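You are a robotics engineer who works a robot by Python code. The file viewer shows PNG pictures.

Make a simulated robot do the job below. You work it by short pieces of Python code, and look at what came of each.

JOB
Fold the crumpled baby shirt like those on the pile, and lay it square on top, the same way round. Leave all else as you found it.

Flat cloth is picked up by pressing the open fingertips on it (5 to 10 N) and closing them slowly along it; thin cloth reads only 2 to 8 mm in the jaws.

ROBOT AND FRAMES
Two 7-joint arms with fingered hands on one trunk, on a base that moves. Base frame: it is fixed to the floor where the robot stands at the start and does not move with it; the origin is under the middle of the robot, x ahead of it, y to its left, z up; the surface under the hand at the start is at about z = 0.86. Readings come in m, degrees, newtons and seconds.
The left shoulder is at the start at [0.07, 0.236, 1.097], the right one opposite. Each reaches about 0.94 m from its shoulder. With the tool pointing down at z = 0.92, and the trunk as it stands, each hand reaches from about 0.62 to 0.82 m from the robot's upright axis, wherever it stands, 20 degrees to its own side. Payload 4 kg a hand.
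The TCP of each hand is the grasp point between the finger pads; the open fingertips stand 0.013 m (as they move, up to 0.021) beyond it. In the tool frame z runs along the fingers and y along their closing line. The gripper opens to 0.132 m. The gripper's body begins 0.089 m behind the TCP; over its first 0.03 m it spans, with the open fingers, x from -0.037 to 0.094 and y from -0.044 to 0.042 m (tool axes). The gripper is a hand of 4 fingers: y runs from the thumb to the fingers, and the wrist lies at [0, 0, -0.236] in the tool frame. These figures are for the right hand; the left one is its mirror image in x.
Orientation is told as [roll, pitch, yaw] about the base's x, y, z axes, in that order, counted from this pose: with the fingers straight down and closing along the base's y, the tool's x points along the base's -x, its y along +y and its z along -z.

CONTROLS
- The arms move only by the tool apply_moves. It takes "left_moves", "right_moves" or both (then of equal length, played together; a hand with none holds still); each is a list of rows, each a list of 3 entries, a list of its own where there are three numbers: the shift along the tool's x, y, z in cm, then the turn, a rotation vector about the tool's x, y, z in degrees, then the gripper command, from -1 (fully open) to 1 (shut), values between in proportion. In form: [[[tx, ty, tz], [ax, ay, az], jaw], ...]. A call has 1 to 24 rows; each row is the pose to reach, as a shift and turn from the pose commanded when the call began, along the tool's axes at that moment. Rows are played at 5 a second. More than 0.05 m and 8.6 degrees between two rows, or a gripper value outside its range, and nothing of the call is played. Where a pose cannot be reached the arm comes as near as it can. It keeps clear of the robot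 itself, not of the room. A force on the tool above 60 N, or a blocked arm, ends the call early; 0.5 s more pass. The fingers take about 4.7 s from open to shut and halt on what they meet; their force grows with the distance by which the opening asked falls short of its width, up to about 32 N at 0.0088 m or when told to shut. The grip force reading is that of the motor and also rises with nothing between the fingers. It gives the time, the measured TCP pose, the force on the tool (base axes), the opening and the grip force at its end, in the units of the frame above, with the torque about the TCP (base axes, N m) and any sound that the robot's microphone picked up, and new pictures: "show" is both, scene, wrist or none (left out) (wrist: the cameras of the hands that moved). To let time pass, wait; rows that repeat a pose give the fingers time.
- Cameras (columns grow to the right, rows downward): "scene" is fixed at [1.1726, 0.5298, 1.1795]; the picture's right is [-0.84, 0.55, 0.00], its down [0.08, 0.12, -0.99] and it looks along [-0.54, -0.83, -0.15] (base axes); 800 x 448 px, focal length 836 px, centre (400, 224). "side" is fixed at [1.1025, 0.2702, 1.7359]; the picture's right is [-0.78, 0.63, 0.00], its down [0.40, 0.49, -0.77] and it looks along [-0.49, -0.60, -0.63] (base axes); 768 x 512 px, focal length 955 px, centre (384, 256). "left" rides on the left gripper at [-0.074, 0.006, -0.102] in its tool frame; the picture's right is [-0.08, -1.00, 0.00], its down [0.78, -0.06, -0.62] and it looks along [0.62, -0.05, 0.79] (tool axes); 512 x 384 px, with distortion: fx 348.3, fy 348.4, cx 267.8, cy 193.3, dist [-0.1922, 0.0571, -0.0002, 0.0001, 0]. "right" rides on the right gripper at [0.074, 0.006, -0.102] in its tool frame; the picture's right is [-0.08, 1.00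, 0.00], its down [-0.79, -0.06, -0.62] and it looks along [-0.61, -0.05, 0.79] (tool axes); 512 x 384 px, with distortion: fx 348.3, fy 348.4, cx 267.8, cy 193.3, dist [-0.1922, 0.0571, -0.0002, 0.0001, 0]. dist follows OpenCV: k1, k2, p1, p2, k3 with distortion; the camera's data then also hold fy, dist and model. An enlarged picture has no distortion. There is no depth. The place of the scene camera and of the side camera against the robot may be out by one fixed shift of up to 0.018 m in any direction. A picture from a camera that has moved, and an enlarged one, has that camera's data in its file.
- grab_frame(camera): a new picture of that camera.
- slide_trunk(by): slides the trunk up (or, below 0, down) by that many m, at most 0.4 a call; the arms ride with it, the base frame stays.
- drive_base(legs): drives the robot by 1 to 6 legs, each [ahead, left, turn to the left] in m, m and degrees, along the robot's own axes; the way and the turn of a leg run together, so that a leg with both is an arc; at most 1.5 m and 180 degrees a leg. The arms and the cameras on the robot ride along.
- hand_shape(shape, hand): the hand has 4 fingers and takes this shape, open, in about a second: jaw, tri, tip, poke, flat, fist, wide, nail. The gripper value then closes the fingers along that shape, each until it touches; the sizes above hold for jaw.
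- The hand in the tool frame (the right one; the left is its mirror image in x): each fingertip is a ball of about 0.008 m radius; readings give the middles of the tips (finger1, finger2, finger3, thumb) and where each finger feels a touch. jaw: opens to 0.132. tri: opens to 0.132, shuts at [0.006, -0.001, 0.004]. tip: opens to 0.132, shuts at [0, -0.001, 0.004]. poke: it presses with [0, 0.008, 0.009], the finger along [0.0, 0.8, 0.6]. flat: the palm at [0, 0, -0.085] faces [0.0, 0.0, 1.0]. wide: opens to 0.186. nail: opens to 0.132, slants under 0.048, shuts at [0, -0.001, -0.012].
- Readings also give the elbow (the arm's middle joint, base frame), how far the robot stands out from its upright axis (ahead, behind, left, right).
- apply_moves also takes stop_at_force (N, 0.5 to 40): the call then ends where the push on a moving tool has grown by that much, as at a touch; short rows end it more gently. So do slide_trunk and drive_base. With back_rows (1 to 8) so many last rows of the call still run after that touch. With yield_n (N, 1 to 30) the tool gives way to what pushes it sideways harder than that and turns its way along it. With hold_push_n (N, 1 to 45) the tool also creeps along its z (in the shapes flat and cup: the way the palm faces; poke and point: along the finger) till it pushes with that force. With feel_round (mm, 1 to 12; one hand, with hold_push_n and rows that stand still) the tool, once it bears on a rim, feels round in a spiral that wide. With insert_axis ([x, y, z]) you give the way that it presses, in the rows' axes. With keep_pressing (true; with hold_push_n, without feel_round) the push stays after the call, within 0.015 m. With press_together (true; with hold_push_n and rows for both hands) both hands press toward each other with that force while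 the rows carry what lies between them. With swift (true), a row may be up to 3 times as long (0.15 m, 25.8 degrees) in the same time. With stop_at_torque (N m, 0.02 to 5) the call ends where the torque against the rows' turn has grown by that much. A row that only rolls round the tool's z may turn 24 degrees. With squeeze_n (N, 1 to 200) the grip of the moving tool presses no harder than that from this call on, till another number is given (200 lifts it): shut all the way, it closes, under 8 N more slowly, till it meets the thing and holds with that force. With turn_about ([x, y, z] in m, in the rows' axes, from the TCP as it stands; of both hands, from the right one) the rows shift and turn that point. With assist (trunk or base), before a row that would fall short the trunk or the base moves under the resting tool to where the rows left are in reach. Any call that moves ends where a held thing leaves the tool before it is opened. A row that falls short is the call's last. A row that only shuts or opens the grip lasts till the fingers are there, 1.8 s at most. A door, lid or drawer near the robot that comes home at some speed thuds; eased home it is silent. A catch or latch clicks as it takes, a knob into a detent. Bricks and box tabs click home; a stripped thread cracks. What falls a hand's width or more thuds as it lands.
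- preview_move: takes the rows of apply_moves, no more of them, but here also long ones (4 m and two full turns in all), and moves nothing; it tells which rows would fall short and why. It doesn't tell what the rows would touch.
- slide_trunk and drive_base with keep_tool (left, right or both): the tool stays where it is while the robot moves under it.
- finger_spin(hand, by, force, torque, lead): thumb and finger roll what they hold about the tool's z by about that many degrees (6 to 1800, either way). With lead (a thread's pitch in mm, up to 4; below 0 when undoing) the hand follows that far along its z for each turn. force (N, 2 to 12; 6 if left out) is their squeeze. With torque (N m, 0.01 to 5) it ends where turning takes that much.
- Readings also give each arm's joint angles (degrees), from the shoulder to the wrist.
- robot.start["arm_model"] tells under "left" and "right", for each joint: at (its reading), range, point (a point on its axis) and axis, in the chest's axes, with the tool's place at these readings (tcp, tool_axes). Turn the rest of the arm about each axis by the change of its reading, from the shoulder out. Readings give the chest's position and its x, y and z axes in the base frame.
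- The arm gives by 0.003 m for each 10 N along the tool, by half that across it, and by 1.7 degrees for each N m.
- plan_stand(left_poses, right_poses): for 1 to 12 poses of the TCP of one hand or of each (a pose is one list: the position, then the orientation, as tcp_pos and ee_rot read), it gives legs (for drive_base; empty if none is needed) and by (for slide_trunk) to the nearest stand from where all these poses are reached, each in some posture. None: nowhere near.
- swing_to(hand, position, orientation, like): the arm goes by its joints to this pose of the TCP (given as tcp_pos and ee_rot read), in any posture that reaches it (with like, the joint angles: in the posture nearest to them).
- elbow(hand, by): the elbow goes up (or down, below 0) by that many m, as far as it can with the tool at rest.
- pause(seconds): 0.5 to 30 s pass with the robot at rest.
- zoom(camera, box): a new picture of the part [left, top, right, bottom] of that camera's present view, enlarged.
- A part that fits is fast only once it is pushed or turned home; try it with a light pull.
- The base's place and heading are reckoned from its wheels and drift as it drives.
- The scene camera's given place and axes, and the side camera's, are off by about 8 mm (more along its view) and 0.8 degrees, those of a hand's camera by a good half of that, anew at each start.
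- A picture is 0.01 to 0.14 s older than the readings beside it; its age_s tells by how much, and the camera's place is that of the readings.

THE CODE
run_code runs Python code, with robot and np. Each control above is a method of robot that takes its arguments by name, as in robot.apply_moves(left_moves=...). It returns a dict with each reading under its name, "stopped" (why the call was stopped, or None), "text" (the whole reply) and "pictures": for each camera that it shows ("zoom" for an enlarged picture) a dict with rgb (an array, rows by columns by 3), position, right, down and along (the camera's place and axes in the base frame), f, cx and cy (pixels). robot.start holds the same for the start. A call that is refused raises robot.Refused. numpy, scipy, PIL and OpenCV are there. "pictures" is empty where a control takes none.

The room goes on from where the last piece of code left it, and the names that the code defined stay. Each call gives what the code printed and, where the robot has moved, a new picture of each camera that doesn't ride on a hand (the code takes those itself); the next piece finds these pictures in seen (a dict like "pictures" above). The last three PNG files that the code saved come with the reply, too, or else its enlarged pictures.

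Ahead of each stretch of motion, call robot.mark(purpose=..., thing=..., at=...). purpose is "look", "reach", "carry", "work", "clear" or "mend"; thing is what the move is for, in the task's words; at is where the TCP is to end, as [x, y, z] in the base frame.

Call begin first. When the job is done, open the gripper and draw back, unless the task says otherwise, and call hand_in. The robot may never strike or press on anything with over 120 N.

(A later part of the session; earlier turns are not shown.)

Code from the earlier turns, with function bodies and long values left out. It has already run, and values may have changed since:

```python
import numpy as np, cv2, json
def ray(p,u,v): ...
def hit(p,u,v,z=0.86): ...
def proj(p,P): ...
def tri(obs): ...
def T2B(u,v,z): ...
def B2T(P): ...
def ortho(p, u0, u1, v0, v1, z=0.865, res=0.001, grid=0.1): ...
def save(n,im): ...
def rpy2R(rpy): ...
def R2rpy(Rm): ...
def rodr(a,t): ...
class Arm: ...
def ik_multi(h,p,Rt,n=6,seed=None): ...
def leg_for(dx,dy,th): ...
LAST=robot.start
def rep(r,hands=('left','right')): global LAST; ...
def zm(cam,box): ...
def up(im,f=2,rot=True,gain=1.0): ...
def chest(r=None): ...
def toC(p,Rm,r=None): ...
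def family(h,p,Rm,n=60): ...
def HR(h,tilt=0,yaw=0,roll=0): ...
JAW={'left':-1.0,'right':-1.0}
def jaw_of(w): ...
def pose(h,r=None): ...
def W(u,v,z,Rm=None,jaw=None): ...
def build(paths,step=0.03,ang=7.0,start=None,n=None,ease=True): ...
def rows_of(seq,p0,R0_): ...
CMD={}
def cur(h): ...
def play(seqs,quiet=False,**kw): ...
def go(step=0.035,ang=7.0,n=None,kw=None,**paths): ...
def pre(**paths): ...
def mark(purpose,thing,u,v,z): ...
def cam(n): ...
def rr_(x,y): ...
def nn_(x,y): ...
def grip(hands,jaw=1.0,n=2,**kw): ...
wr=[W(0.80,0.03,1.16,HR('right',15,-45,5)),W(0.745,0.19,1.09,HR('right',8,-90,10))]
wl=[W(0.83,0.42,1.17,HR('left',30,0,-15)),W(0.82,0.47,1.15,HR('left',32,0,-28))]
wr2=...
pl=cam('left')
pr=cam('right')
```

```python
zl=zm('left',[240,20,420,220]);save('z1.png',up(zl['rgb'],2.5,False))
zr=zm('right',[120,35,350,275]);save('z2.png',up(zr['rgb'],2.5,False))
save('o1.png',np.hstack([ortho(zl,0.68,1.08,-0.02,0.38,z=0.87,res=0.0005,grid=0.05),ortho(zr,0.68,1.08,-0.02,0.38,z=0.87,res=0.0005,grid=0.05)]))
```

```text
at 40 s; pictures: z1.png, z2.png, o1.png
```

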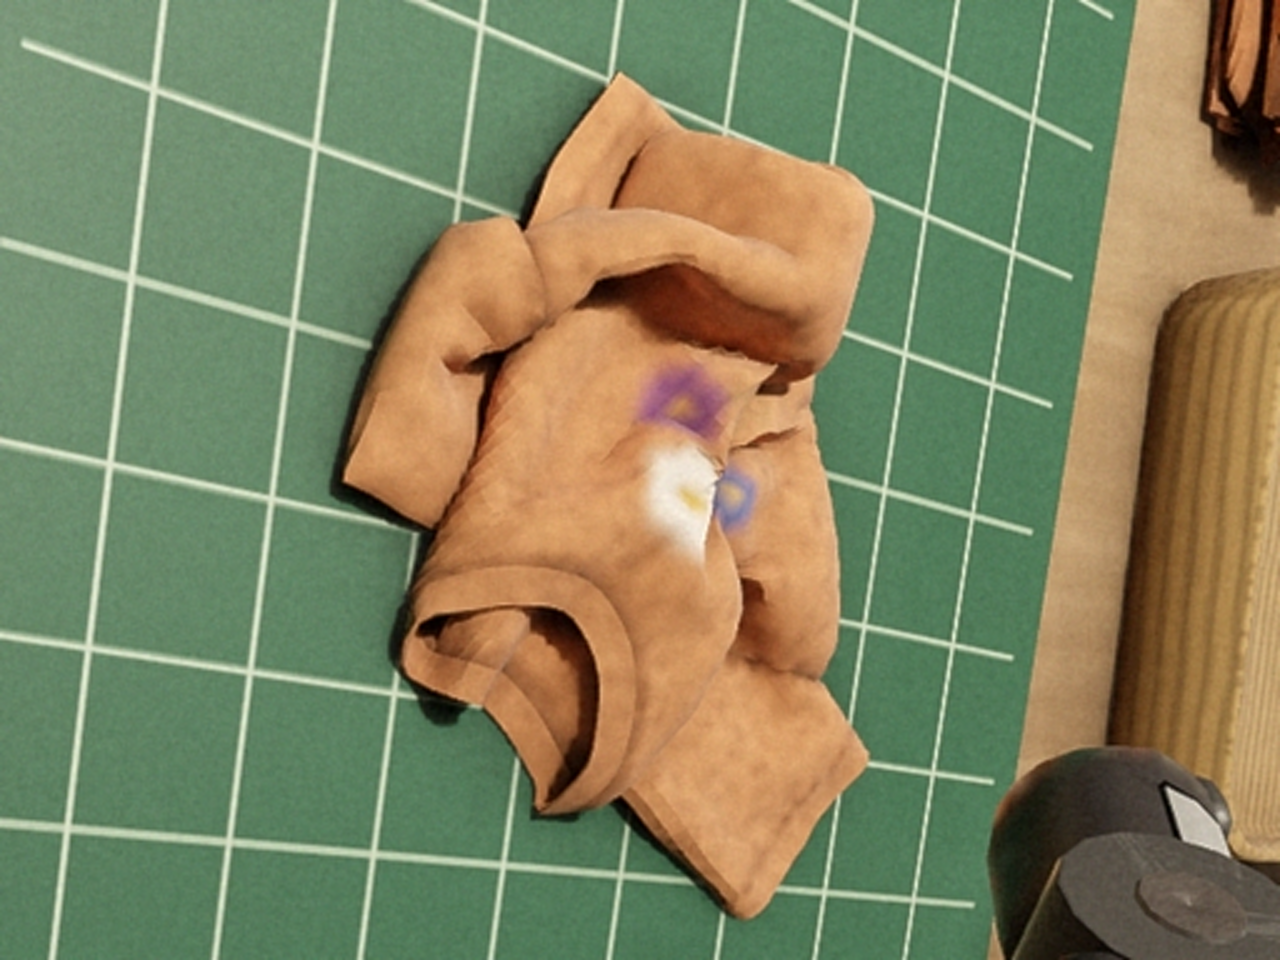

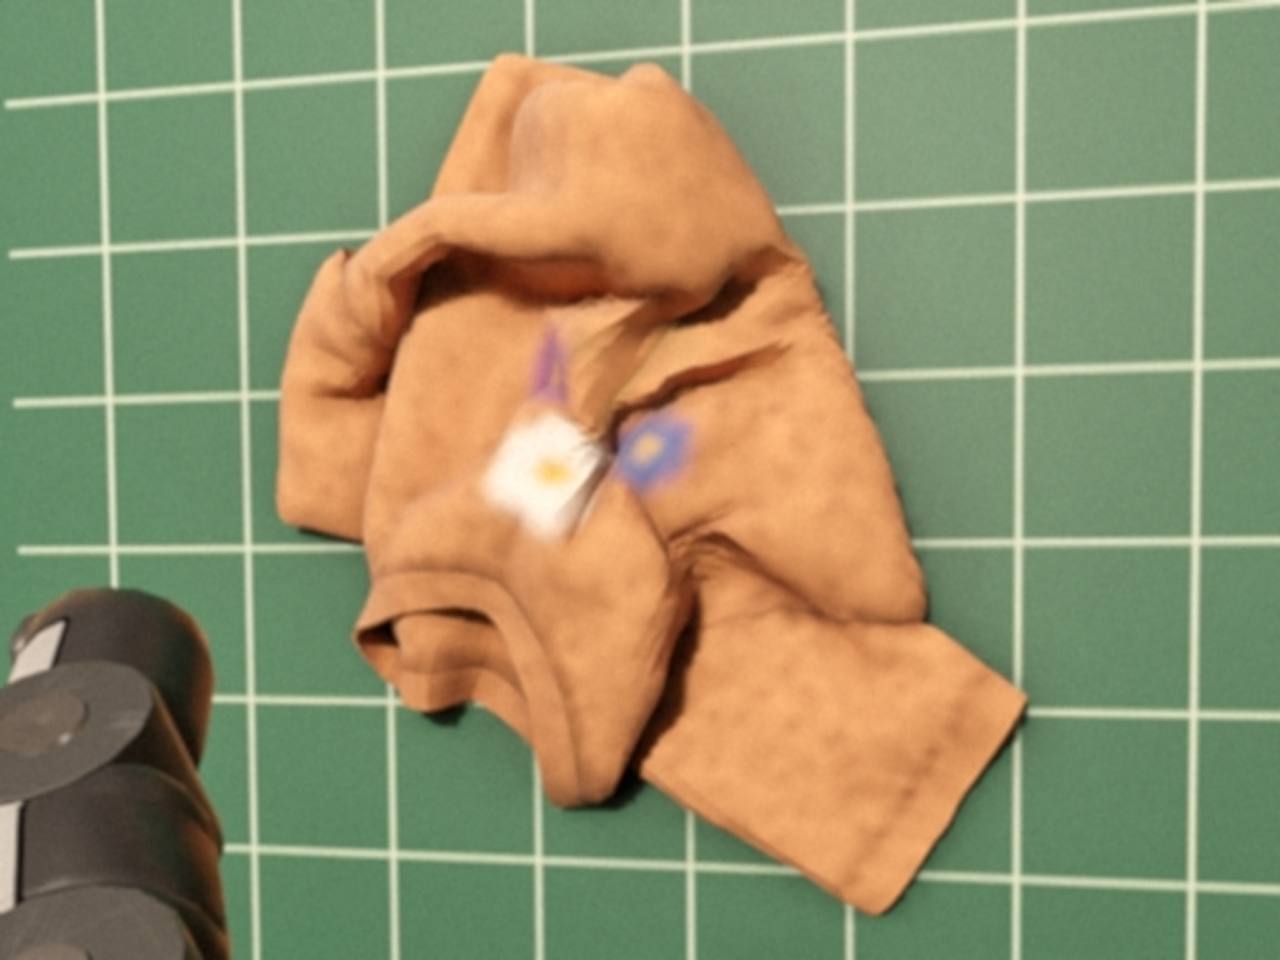

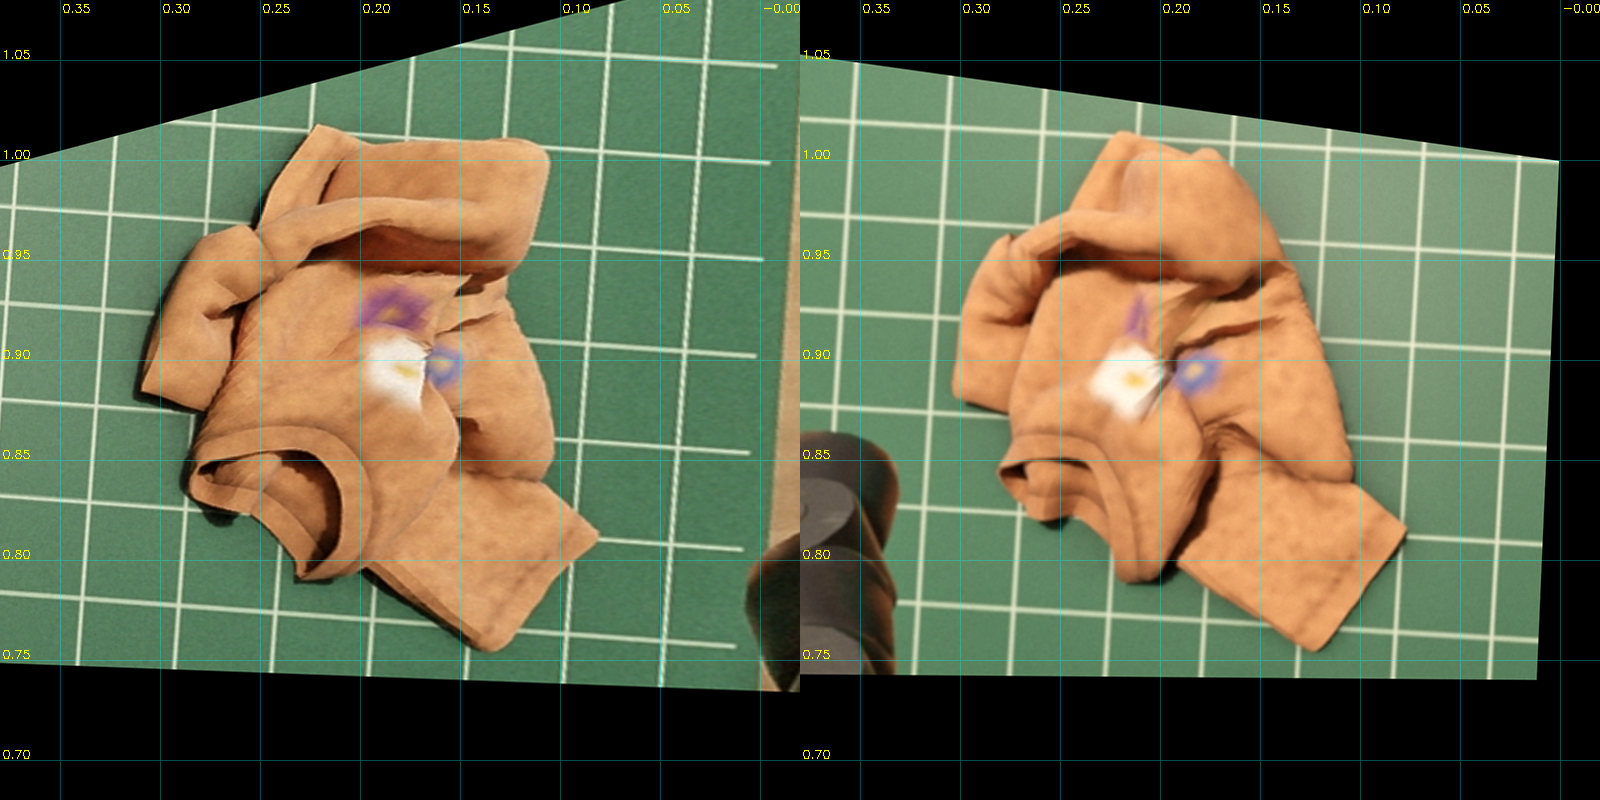

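```python
zl2=zm('left',[260,50,350,135]);save('z1.png',up(zl2['rgb'],2.5,False))
zr2=zm('right',[130,80,215,180]);save('z2.png',up(zr2['rgb'],2.5,False))
def n25(x,y): return (x/2.5-0.3,y/2.5-0.3)
for nm,a,b in (('cuffR1',(868,757),(1026,697)),('cuffR2',(745,917),(876,913)),('Lcorner',(343,482),(280,518)),('Lfar',(515,218),(343,250)),('hem',(620,72),(505,56)),('white',(692,497),(552,471)),('blue',(735,494),(649,446)),('neckR',(540,812),(560,803)),('neckL',(418,625),(356,632))):
    X,e=tri([(zl,*n25(*a)),(zr,*n25(*b))]);print(nm,B2T(X),np.round(e,4))
# grid crossings for mat height
for a,b in (((506,862),(540,851)),((372,853),(394,847)),((296,325),(243,399)),((937,773),(1193,715))):
    X,e=tri([(zl,*n25(*a)),(zr,*n25(*b))]);print('grid',B2T(X),np.round(e,4))
```

```text
cuffR1 [0.8142 0.0768 0.8663] [0.0015 0.0015]
cuffR2 [0.7525 0.1245 0.8595] [0.0003 0.0003]
Lcorner [0.8841 0.3065 0.8649] [0.0011 0.0011]
Lfar [0.9603 0.2677 0.8853] [0.002 0.002]
hem [1.017  0.2201 0.8679] [0.002 0.002]
white [0.889  0.203  0.8981] [0.0016 0.0016]
blue [0.8941 0.1771 0.8894] [0.001 0.001]
neckR [0.7891 0.2214 0.8598] [0.0007 0.0007]
neckL [0.8458 0.2805 0.8699] [0.0003 0.0003]
grid [0.7727 0.2307 0.8558] [0.0001 0.0001]
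grid [0.7752 0.2813 0.8541] [0.0004 0.0004]
grid [0.9254 0.3212 0.8575] [0.0026 0.0026]
grid [0.8078 0.0306 0.8608] [0.0003 0.0003]
at 40 s; pictures: z1.png, z2.png
```

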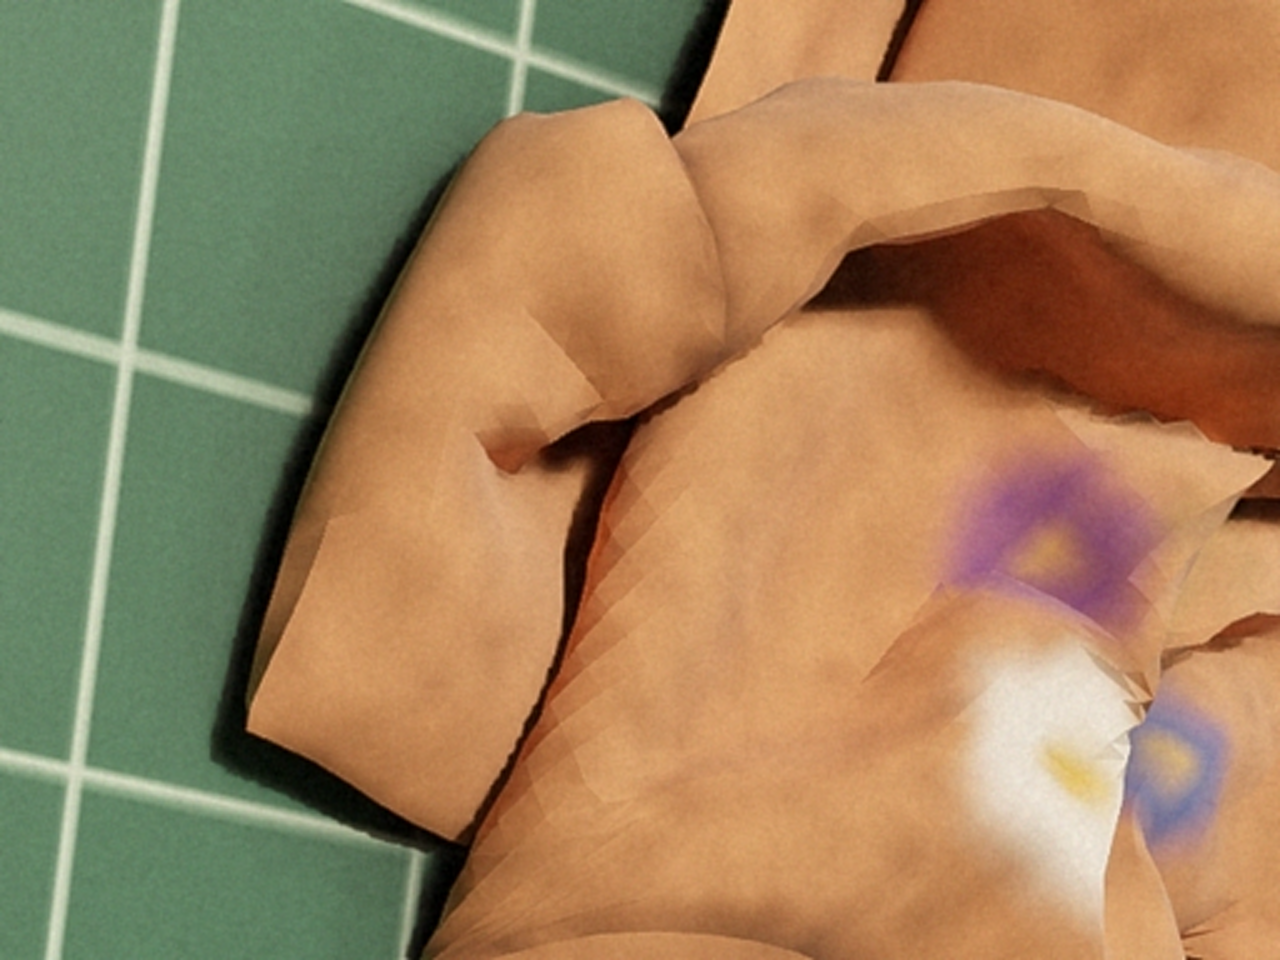

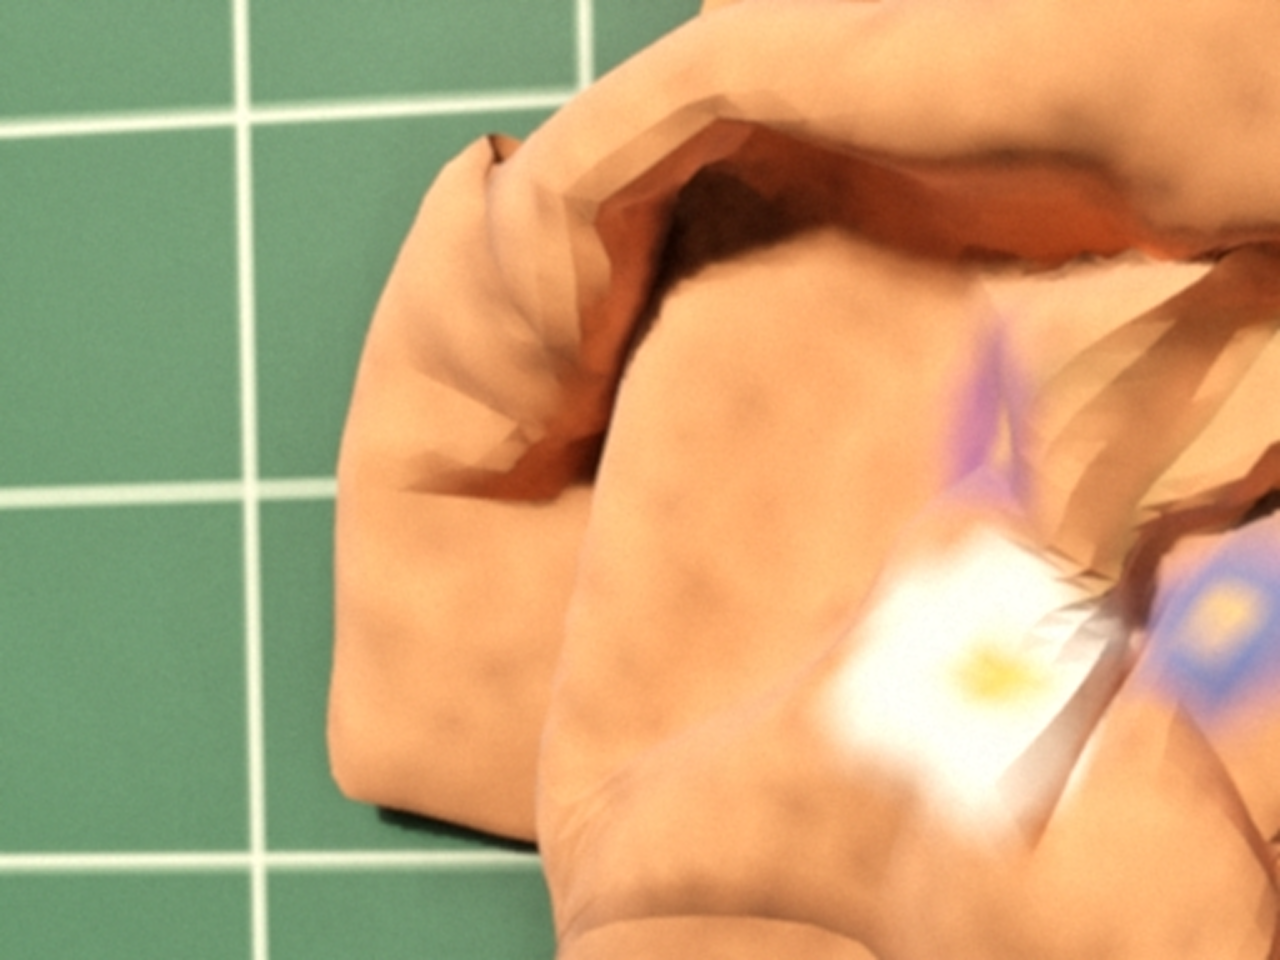

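```python
gl=np.array([0.897,0.291]);gr=np.array([0.789,0.146])
RL=HR('left',0,75);RR=HR('right',0,-124)
wl=[W(0.87,0.36,1.03,HR('left',12,45,-10),jaw_of(0.08)),W(*gl,0.925,RL,jaw_of(0.05))]
wr=[W(0.80,0.125,1.02,HR('right',14,-70,3),jaw_of(0.08)),W(*gr,0.925,RR,jaw_of(0.05))]
pre(left=wl+[W(*gl,0.87,RL)],right=wr+[W(*gr,0.87,RR)])
def draw(p,pts,f=2,col=(0,255,255),im=None,rad=6):
    im=up(p['rgb'],f,False) if im is None else im
    for P in pts:
        q=proj(p,P)[0];cv2.circle(im,(int((q[0]+.5)*f),int((q[1]+.5)*f)),rad,col,2)
    return im
def tips_at(p,Rm,w):
    return [p+Rm@np.array(t) for t in ([0.023,w/2+0.008,0.013],[0,w/2+0.008,0.013],[-0.023,w/2+0.008,0.013],[0,-w/2-0.009,0.013])]
save('z1.png',draw(zr,tips_at(T2B(*gl,0.876),RL,0.05)+tips_at(T2B(*gr,0.876),RR,0.05),2,rad=20))
```

```text
preview: every row is in reach
left fingertips at the last pose, as now bent (base frame): [[0.896, 0.027, 0.865], [0.883, 0.008, 0.865], [0.87, -0.01, 0.865], [1.006, -0.078, 0.866]]
right fingertips at the last pose, as now bent (base frame): [[0.731, -0.086, 0.864], [0.749, -0.072, 0.864], [0.768, -0.059, 0.864], [0.837, -0.194, 0.866]]
at 40 s; pictures: scene, side, z1.png
```

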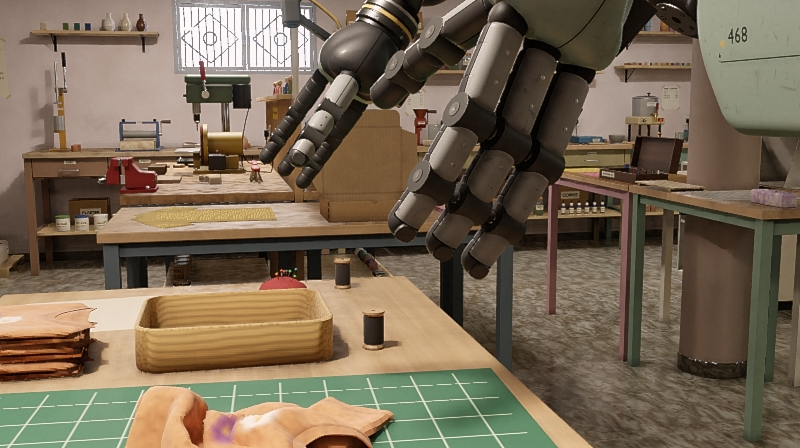

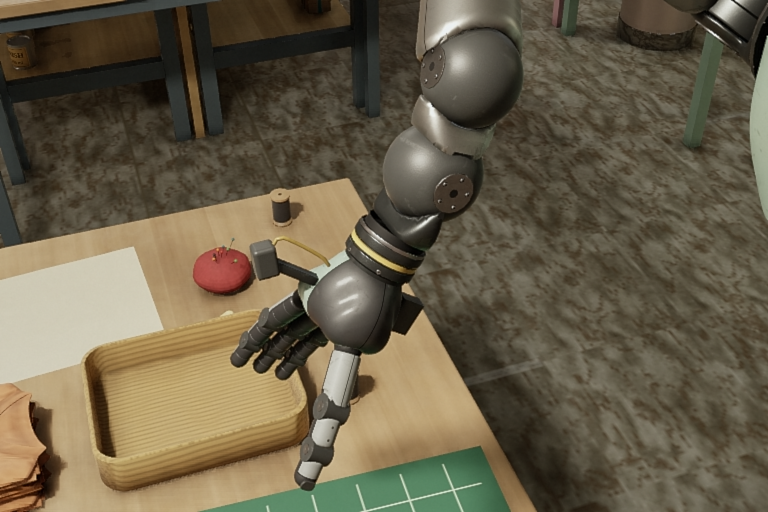

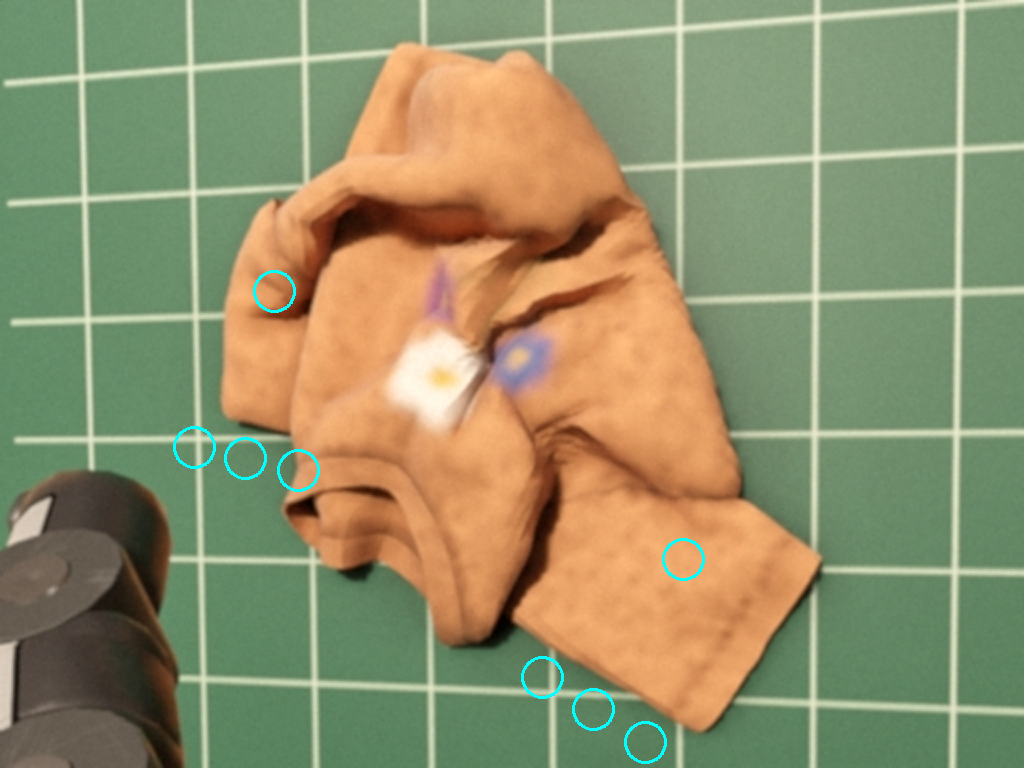

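```python
gl=np.array([0.896,0.294])
wl=[W(0.87,0.36,1.03,HR('left',12,45,-10),jaw_of(0.08)),W(*gl,0.915,RL,jaw_of(0.05))]
wr=[W(0.80,0.125,1.02,HR('right',14,-70,3),jaw_of(0.08)),W(*gr,0.915,RR,jaw_of(0.05))]
mark('reach','baby shirt sleeves',*gl,0.875)
r=go(left=wl,right=wr,step=0.03,ang=7)
print(r['left_fingertips'],r['right_fingertips'])
def tipsB(h,r=None):
    r=r or LAST;p,Rm=pose(h,r);return [p+Rm@np.array(t) for t in r[h+'_fingertips']]
def shadow(h,z=0.868): return [np.r_[t[:2],z] for t in tipsB(h)]
pl=cam('left');pr=cam('right');save('left.png',draw(pl,shadow('left')+tipsB('left')));save('right.png',draw(pr,shadow('right')+tipsB('right')))
```

```text
t 44.4 stopped None base [0.2674, 0.0607, -20.6] chest z 1.3258
  left uvz [0.8974 0.2935 0.9151] rpyT [-0.2 -0.2 75.2] F [0.1, 0.1, 0.1] open 0.0492 gf 0.1 q [  94.   12. -122.   57.  -65.   19.  -55.]
  right uvz [0.7901 0.1458 0.9146] rpyT [ 0.1 -0.2 55.8] F [0.3, -0.1, -0.4] open 0.0483 gf 0.1 q [  93.    4. -114.   76.  -68.    8.   17.]
  >> ["left joints allow a turn about the tool's z of: [130.0, -240.0]", "right joints allow a turn about the tool's z of: [160.0, -210.0]"]
[[-0.0234, 0.0326, 0.0058], [-0.0006, 0.0326, 0.0051], [0.0238, 0.0327, 0.0046], [-0.0001, -0.0344, 0.0026]] [[0.0226, 0.0319, 0.0047], [-0.0006, 0.0317, 0.0059], [-0.0232, 0.0318, 0.0042], [-0.0002, -0.033, 0.0031]]
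at 44 s; pictures: scene, side, left.png, right.png
```

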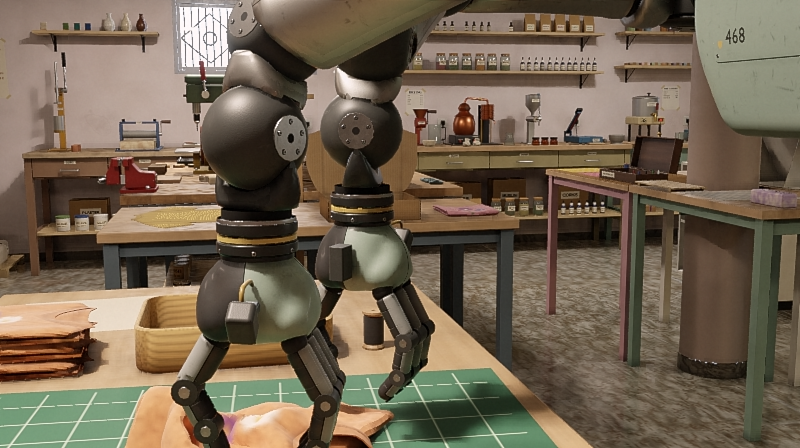

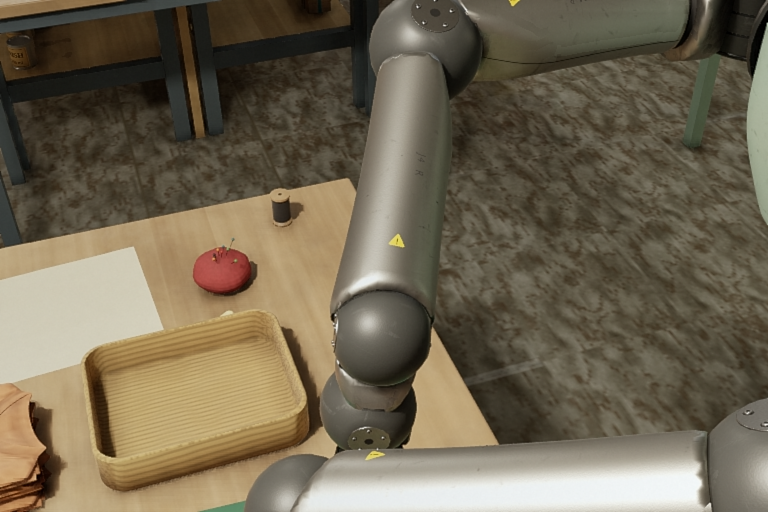

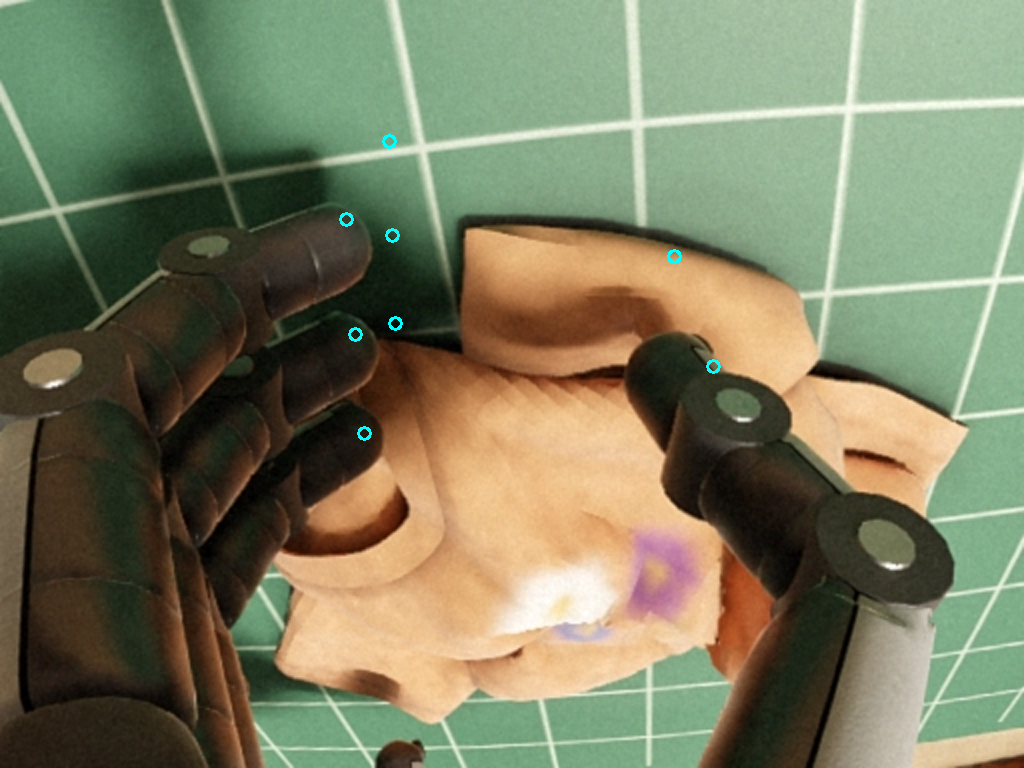

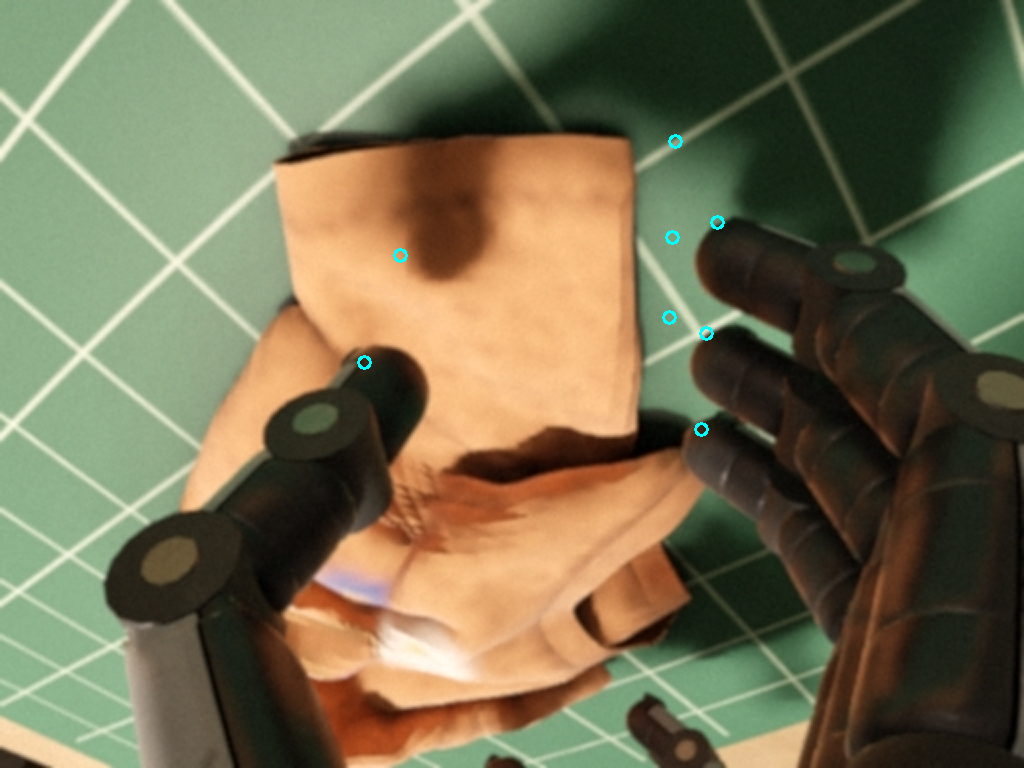

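```python
CAL=[]  # pictures with hand poses for later calibration
CAL+= [('left',pl,pose('left')),('right',pr,pose('right'))]
gl=np.array([0.899,0.288])
mark('reach','baby shirt sleeves',*gl,0.875)
r=go(left=[W(*gl,0.884,RL)],right=[W(*gr,0.884,RR)],step=0.012)
def pinch(hands,w0=0.05,push=7,wait=6,nclose=10,sq=20):
    js=[JAW[hands[0]]]*wait+list(np.linspace(JAW[hands[0]],1,nclose+1)[1:])+[1.0]
    args={h+'_moves':[[[0,0,0],[0,0,0],float(j)] for j in js] for h in hands}
    r=robot.apply_moves(**args,hold_push_n=push,squeeze_n=sq)
    for h in hands: JAW[h]=1.0;CMD.pop(h,None)
    rep(r,hands);print([l for l in r['text'].split('\n') if ('touch' in l or 'feel' in l or 'fingertips' in l) or not l.startswith(('t:','left','right','trunk travel','robot x','stands out','chest '))])
    return r
mark('work','baby shirt sleeves',*gl,0.875)
r=pinch(['left','right'])
pl=cam('left');pr=cam('right');save('left.png',up(pl['rgb'],2,False));save('right.png',up(pr['rgb'],2,False))
```

```text
t 45.7 stopped None base [0.2674, 0.0607, -20.6] chest z 1.3258
  left uvz [0.8994 0.2873 0.8841] rpyT [-0.1 -0.1 75.1] F [0.1, 0.2, 0.2] open 0.0507 gf 0.0 q [  90.    9. -123.   52.  -62.   19.  -56.]
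  right uvz [0.7892 0.1461 0.8842] rpyT [ 0.1 -0.2 55.9] F [-0.2, 0.3, 0.0] open 0.0495 gf 0.1 q [  90.    3. -115.   73.  -65.    7.   15.]
  >> ["left joints allow a turn about the tool's z of: [130.0, -250.0]", "right joints allow a turn about the tool's z of: [170.0, -210.0]"]
t 51.6 stopped None base [0.2674, 0.0607, -20.6] chest z 1.3258
  left uvz [0.8994 0.2873 0.8765] rpyT [ 0.  0. 75.] F [0.7, -0.7, 6.4] open 0.0078 gf 20.2 q [  89.    8. -124.   50.  -62.   20.  -57.]
  right uvz [0.7898 0.1466 0.8751] rpyT [ 0.1  0.  55.9] F [-0.4, 0.5, 7.2] open 0.0057 gf 20.2 q [  89.    2. -116.   71.  -65.    7.   15.]
['left_fingertips: [[-0.0231, 0.0024, 0.001], [-0.0007, 0.0136, 0.0044], [0.0226, 0.0071, 0.003], [-0.0001, -0.0059, -0.0004]]', 'left_touch: [-, [0.0026, 0.0129, 0.0145], -, -]', 'right_fingertips: [[0.0233, 0.0023, 0.0013], [0.0, 0.0128, 0.004], [-0.0227, 0.0019, 0.0016], [0.0005, -0.0059, -0.0009]]', 'right_touch: [-, [0.0004, 0.0109, 0.0132], -, -]']
at 52 s; pictures: scene, side, left.png, right.png
```

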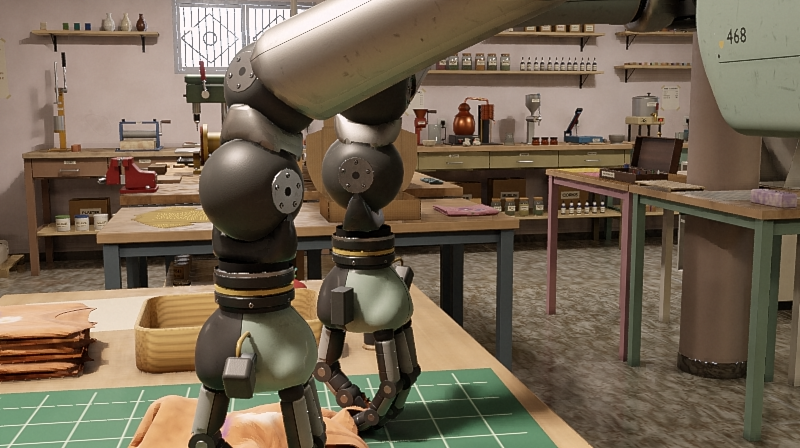

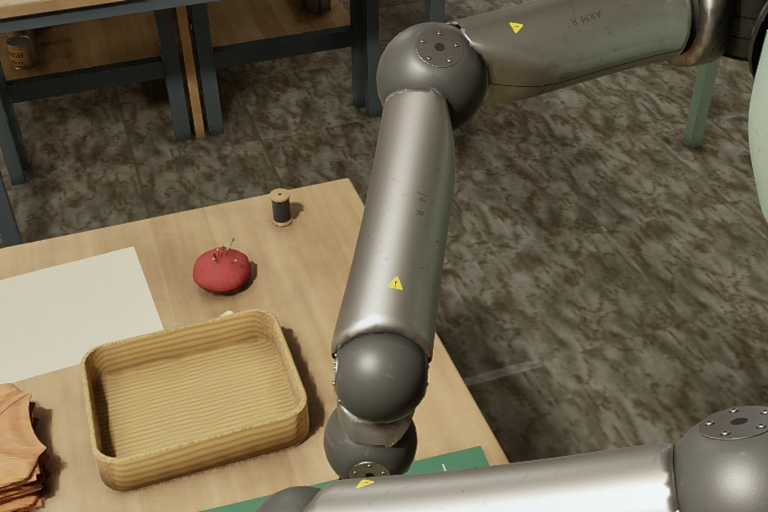

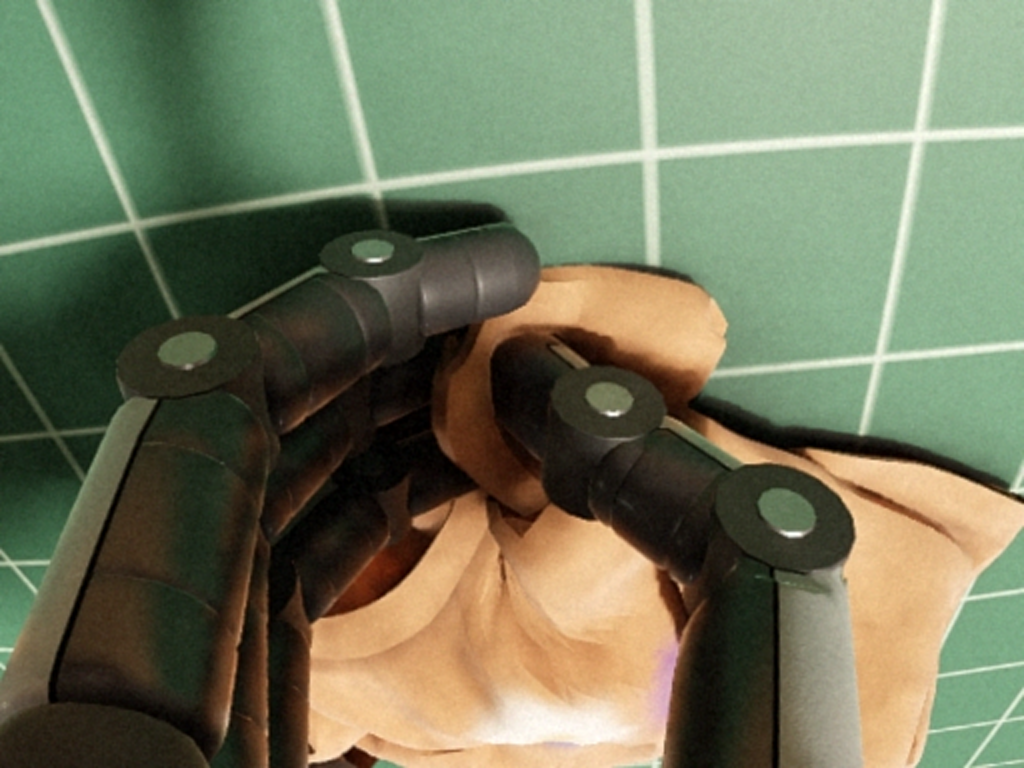

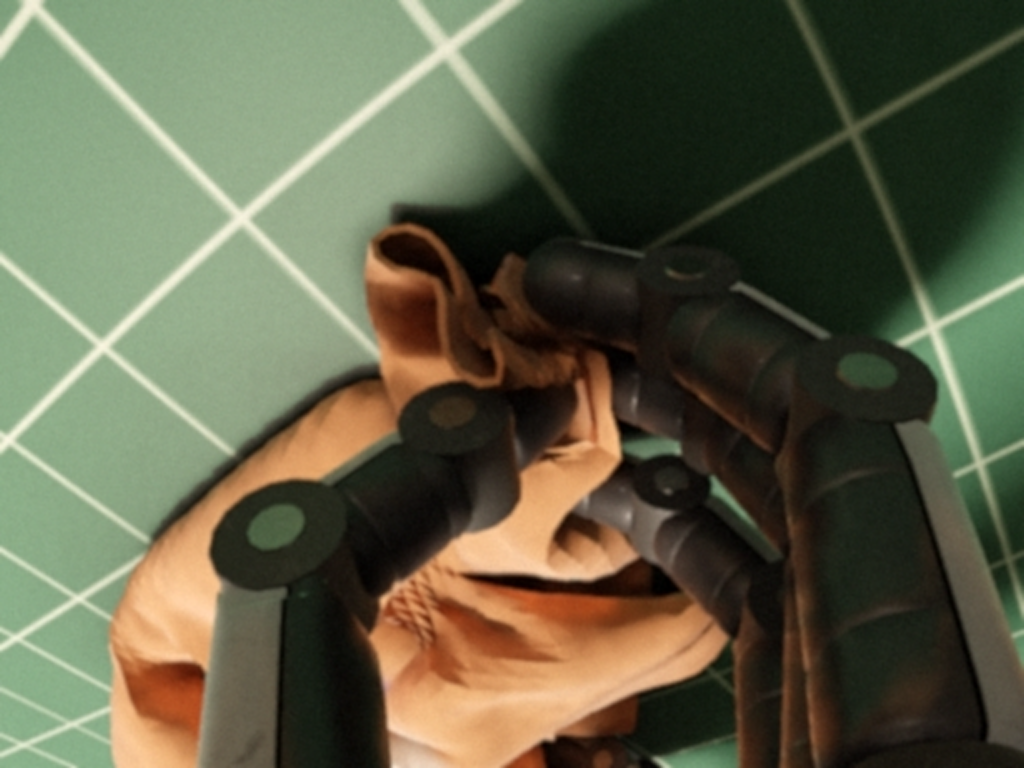

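```python
mark('carry','baby shirt',0.83,0.29,1.17)
wl=[W(0.897,0.292,0.95,HR('left',0,75)),W(0.87,0.30,1.07,HR('left',5,78)),W(0.845,0.295,1.19,HR('left',10,80))]
wr=[W(0.79,0.135,0.95,HR('right',0,-120)),W(0.785,0.10,1.07,HR('right',5,-108)),W(0.79,0.07,1.19,HR('right',10,-100))]
r=go(left=wl,right=wr,step=0.025)
pl=cam('left');pr=cam('right');save('left.png',up(pl['rgb'],2,False));save('right.png',up(pr['rgb'],2,False))
```

```text
t 55.8 stopped None base [0.2674, 0.0607, -20.6] chest z 1.3258
  left uvz [0.8451 0.2954 1.1869] rpyT [-9.8 -1.8 80. ] F [0.1, -0.2, -0.1] open 0.003 gf 20.0 q [ 128.   24. -119.   91.  -73.   25.  -36.]
  right uvz [0.788  0.0705 1.1866] rpyT [-9.9 -1.6 80.4] F [-0.3, 0.5, -0.5] open 0.0 gf 19.9 q [ 130.   18. -115.  100.  -70.   26.   -1.]
  >> ["left joints allow a turn about the tool's z of: [150.0, -210.0]", "right joints allow a turn about the tool's z of: [170.0, -180.0]"]
at 56 s; pictures: scene, side, left.png, right.png
```

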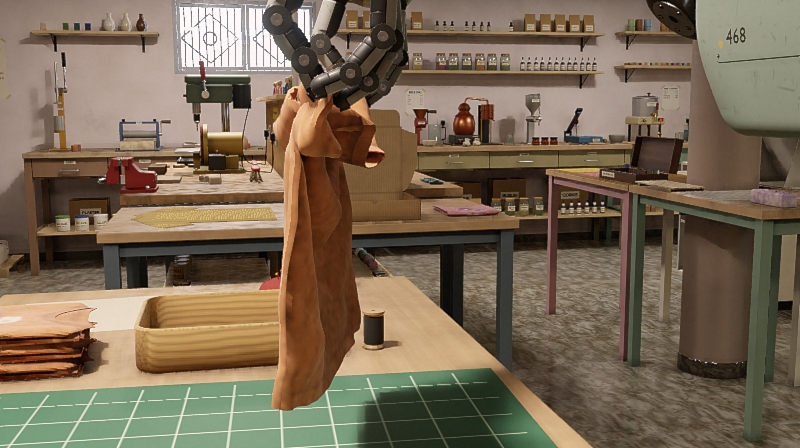

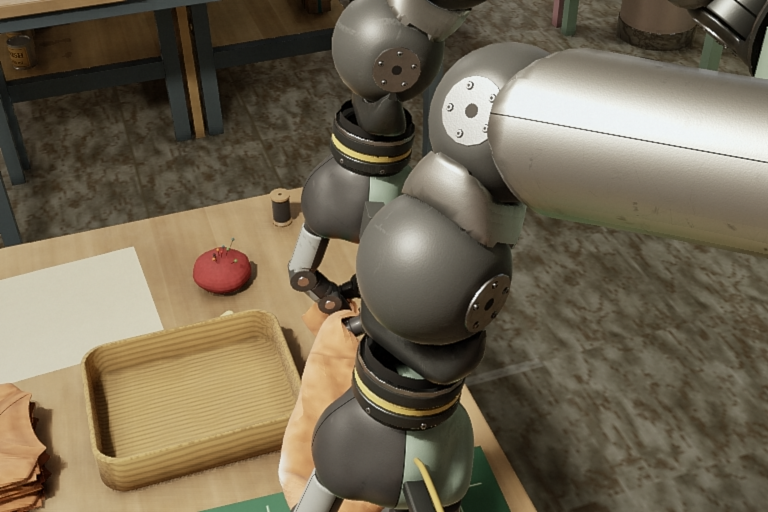

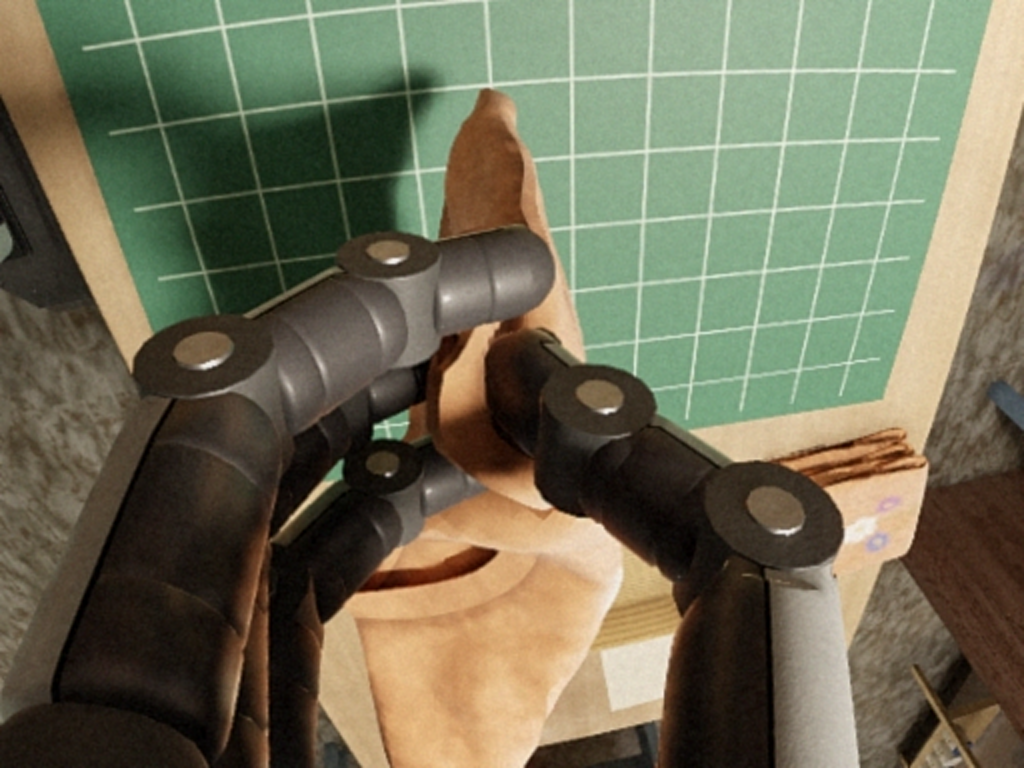

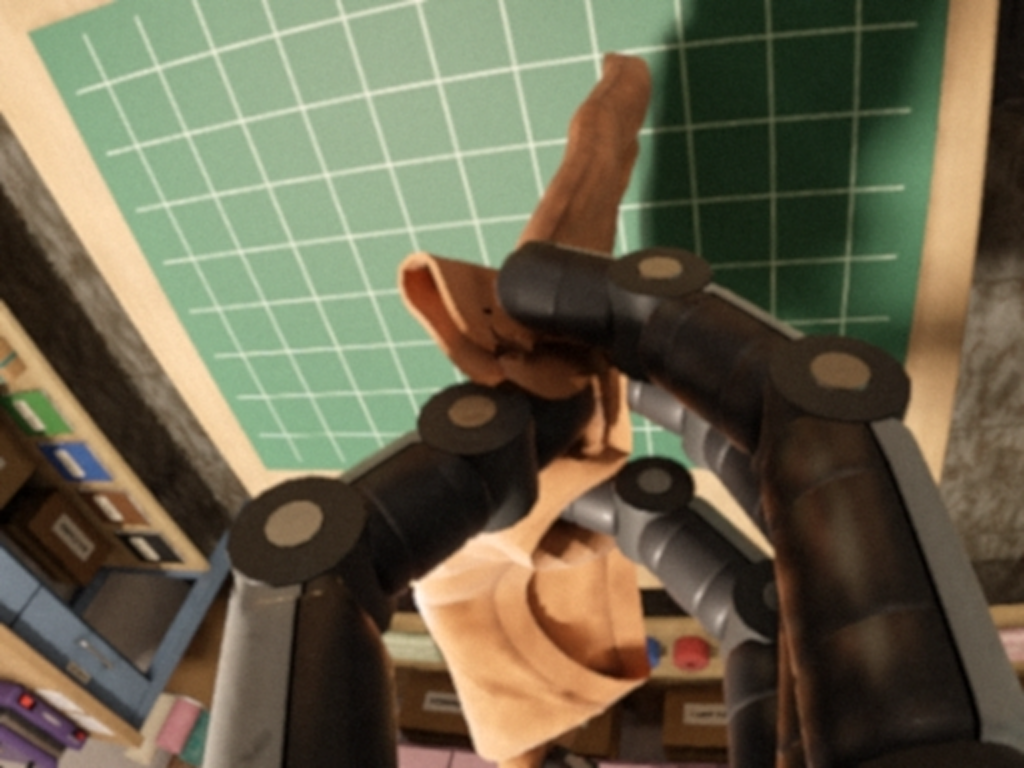

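```python
a=zm('scene',[240,70,420,250]);save('z1.png',up(a['rgb'][:,150:650],2,False,1.2))
b=zm('scene',[220,240,420,420]);save('z2.png',up(b['rgb'][:,150:650],2,False,1.2))
scn=cam('scene')
X,e=tri([(pl,*nn_(492,90)),(scn,283,410)]);print('hemL',B2T(X),e)
X,e=tri([(pr,*nn_(612,55)),(scn,359,325)]);print('hemR',B2T(X),e)
X,e=tri([(pr,*nn_(415,590)),(pl,*nn_(620,575))]);print('flower',B2T(X),e)
```

```text
hemL [0.8669 0.2846 0.9465] [0.000875609026586394, 0.0008756090265863175]
hemR [0.7823 0.0756 0.9534] [0.011897831097869441, 0.011897831097869524]
flower [0.8675 0.1863 1.1579] [0.0002342085824041231, 0.00023420858240399302]
at 57 s; pictures: z1.png, z2.png
```

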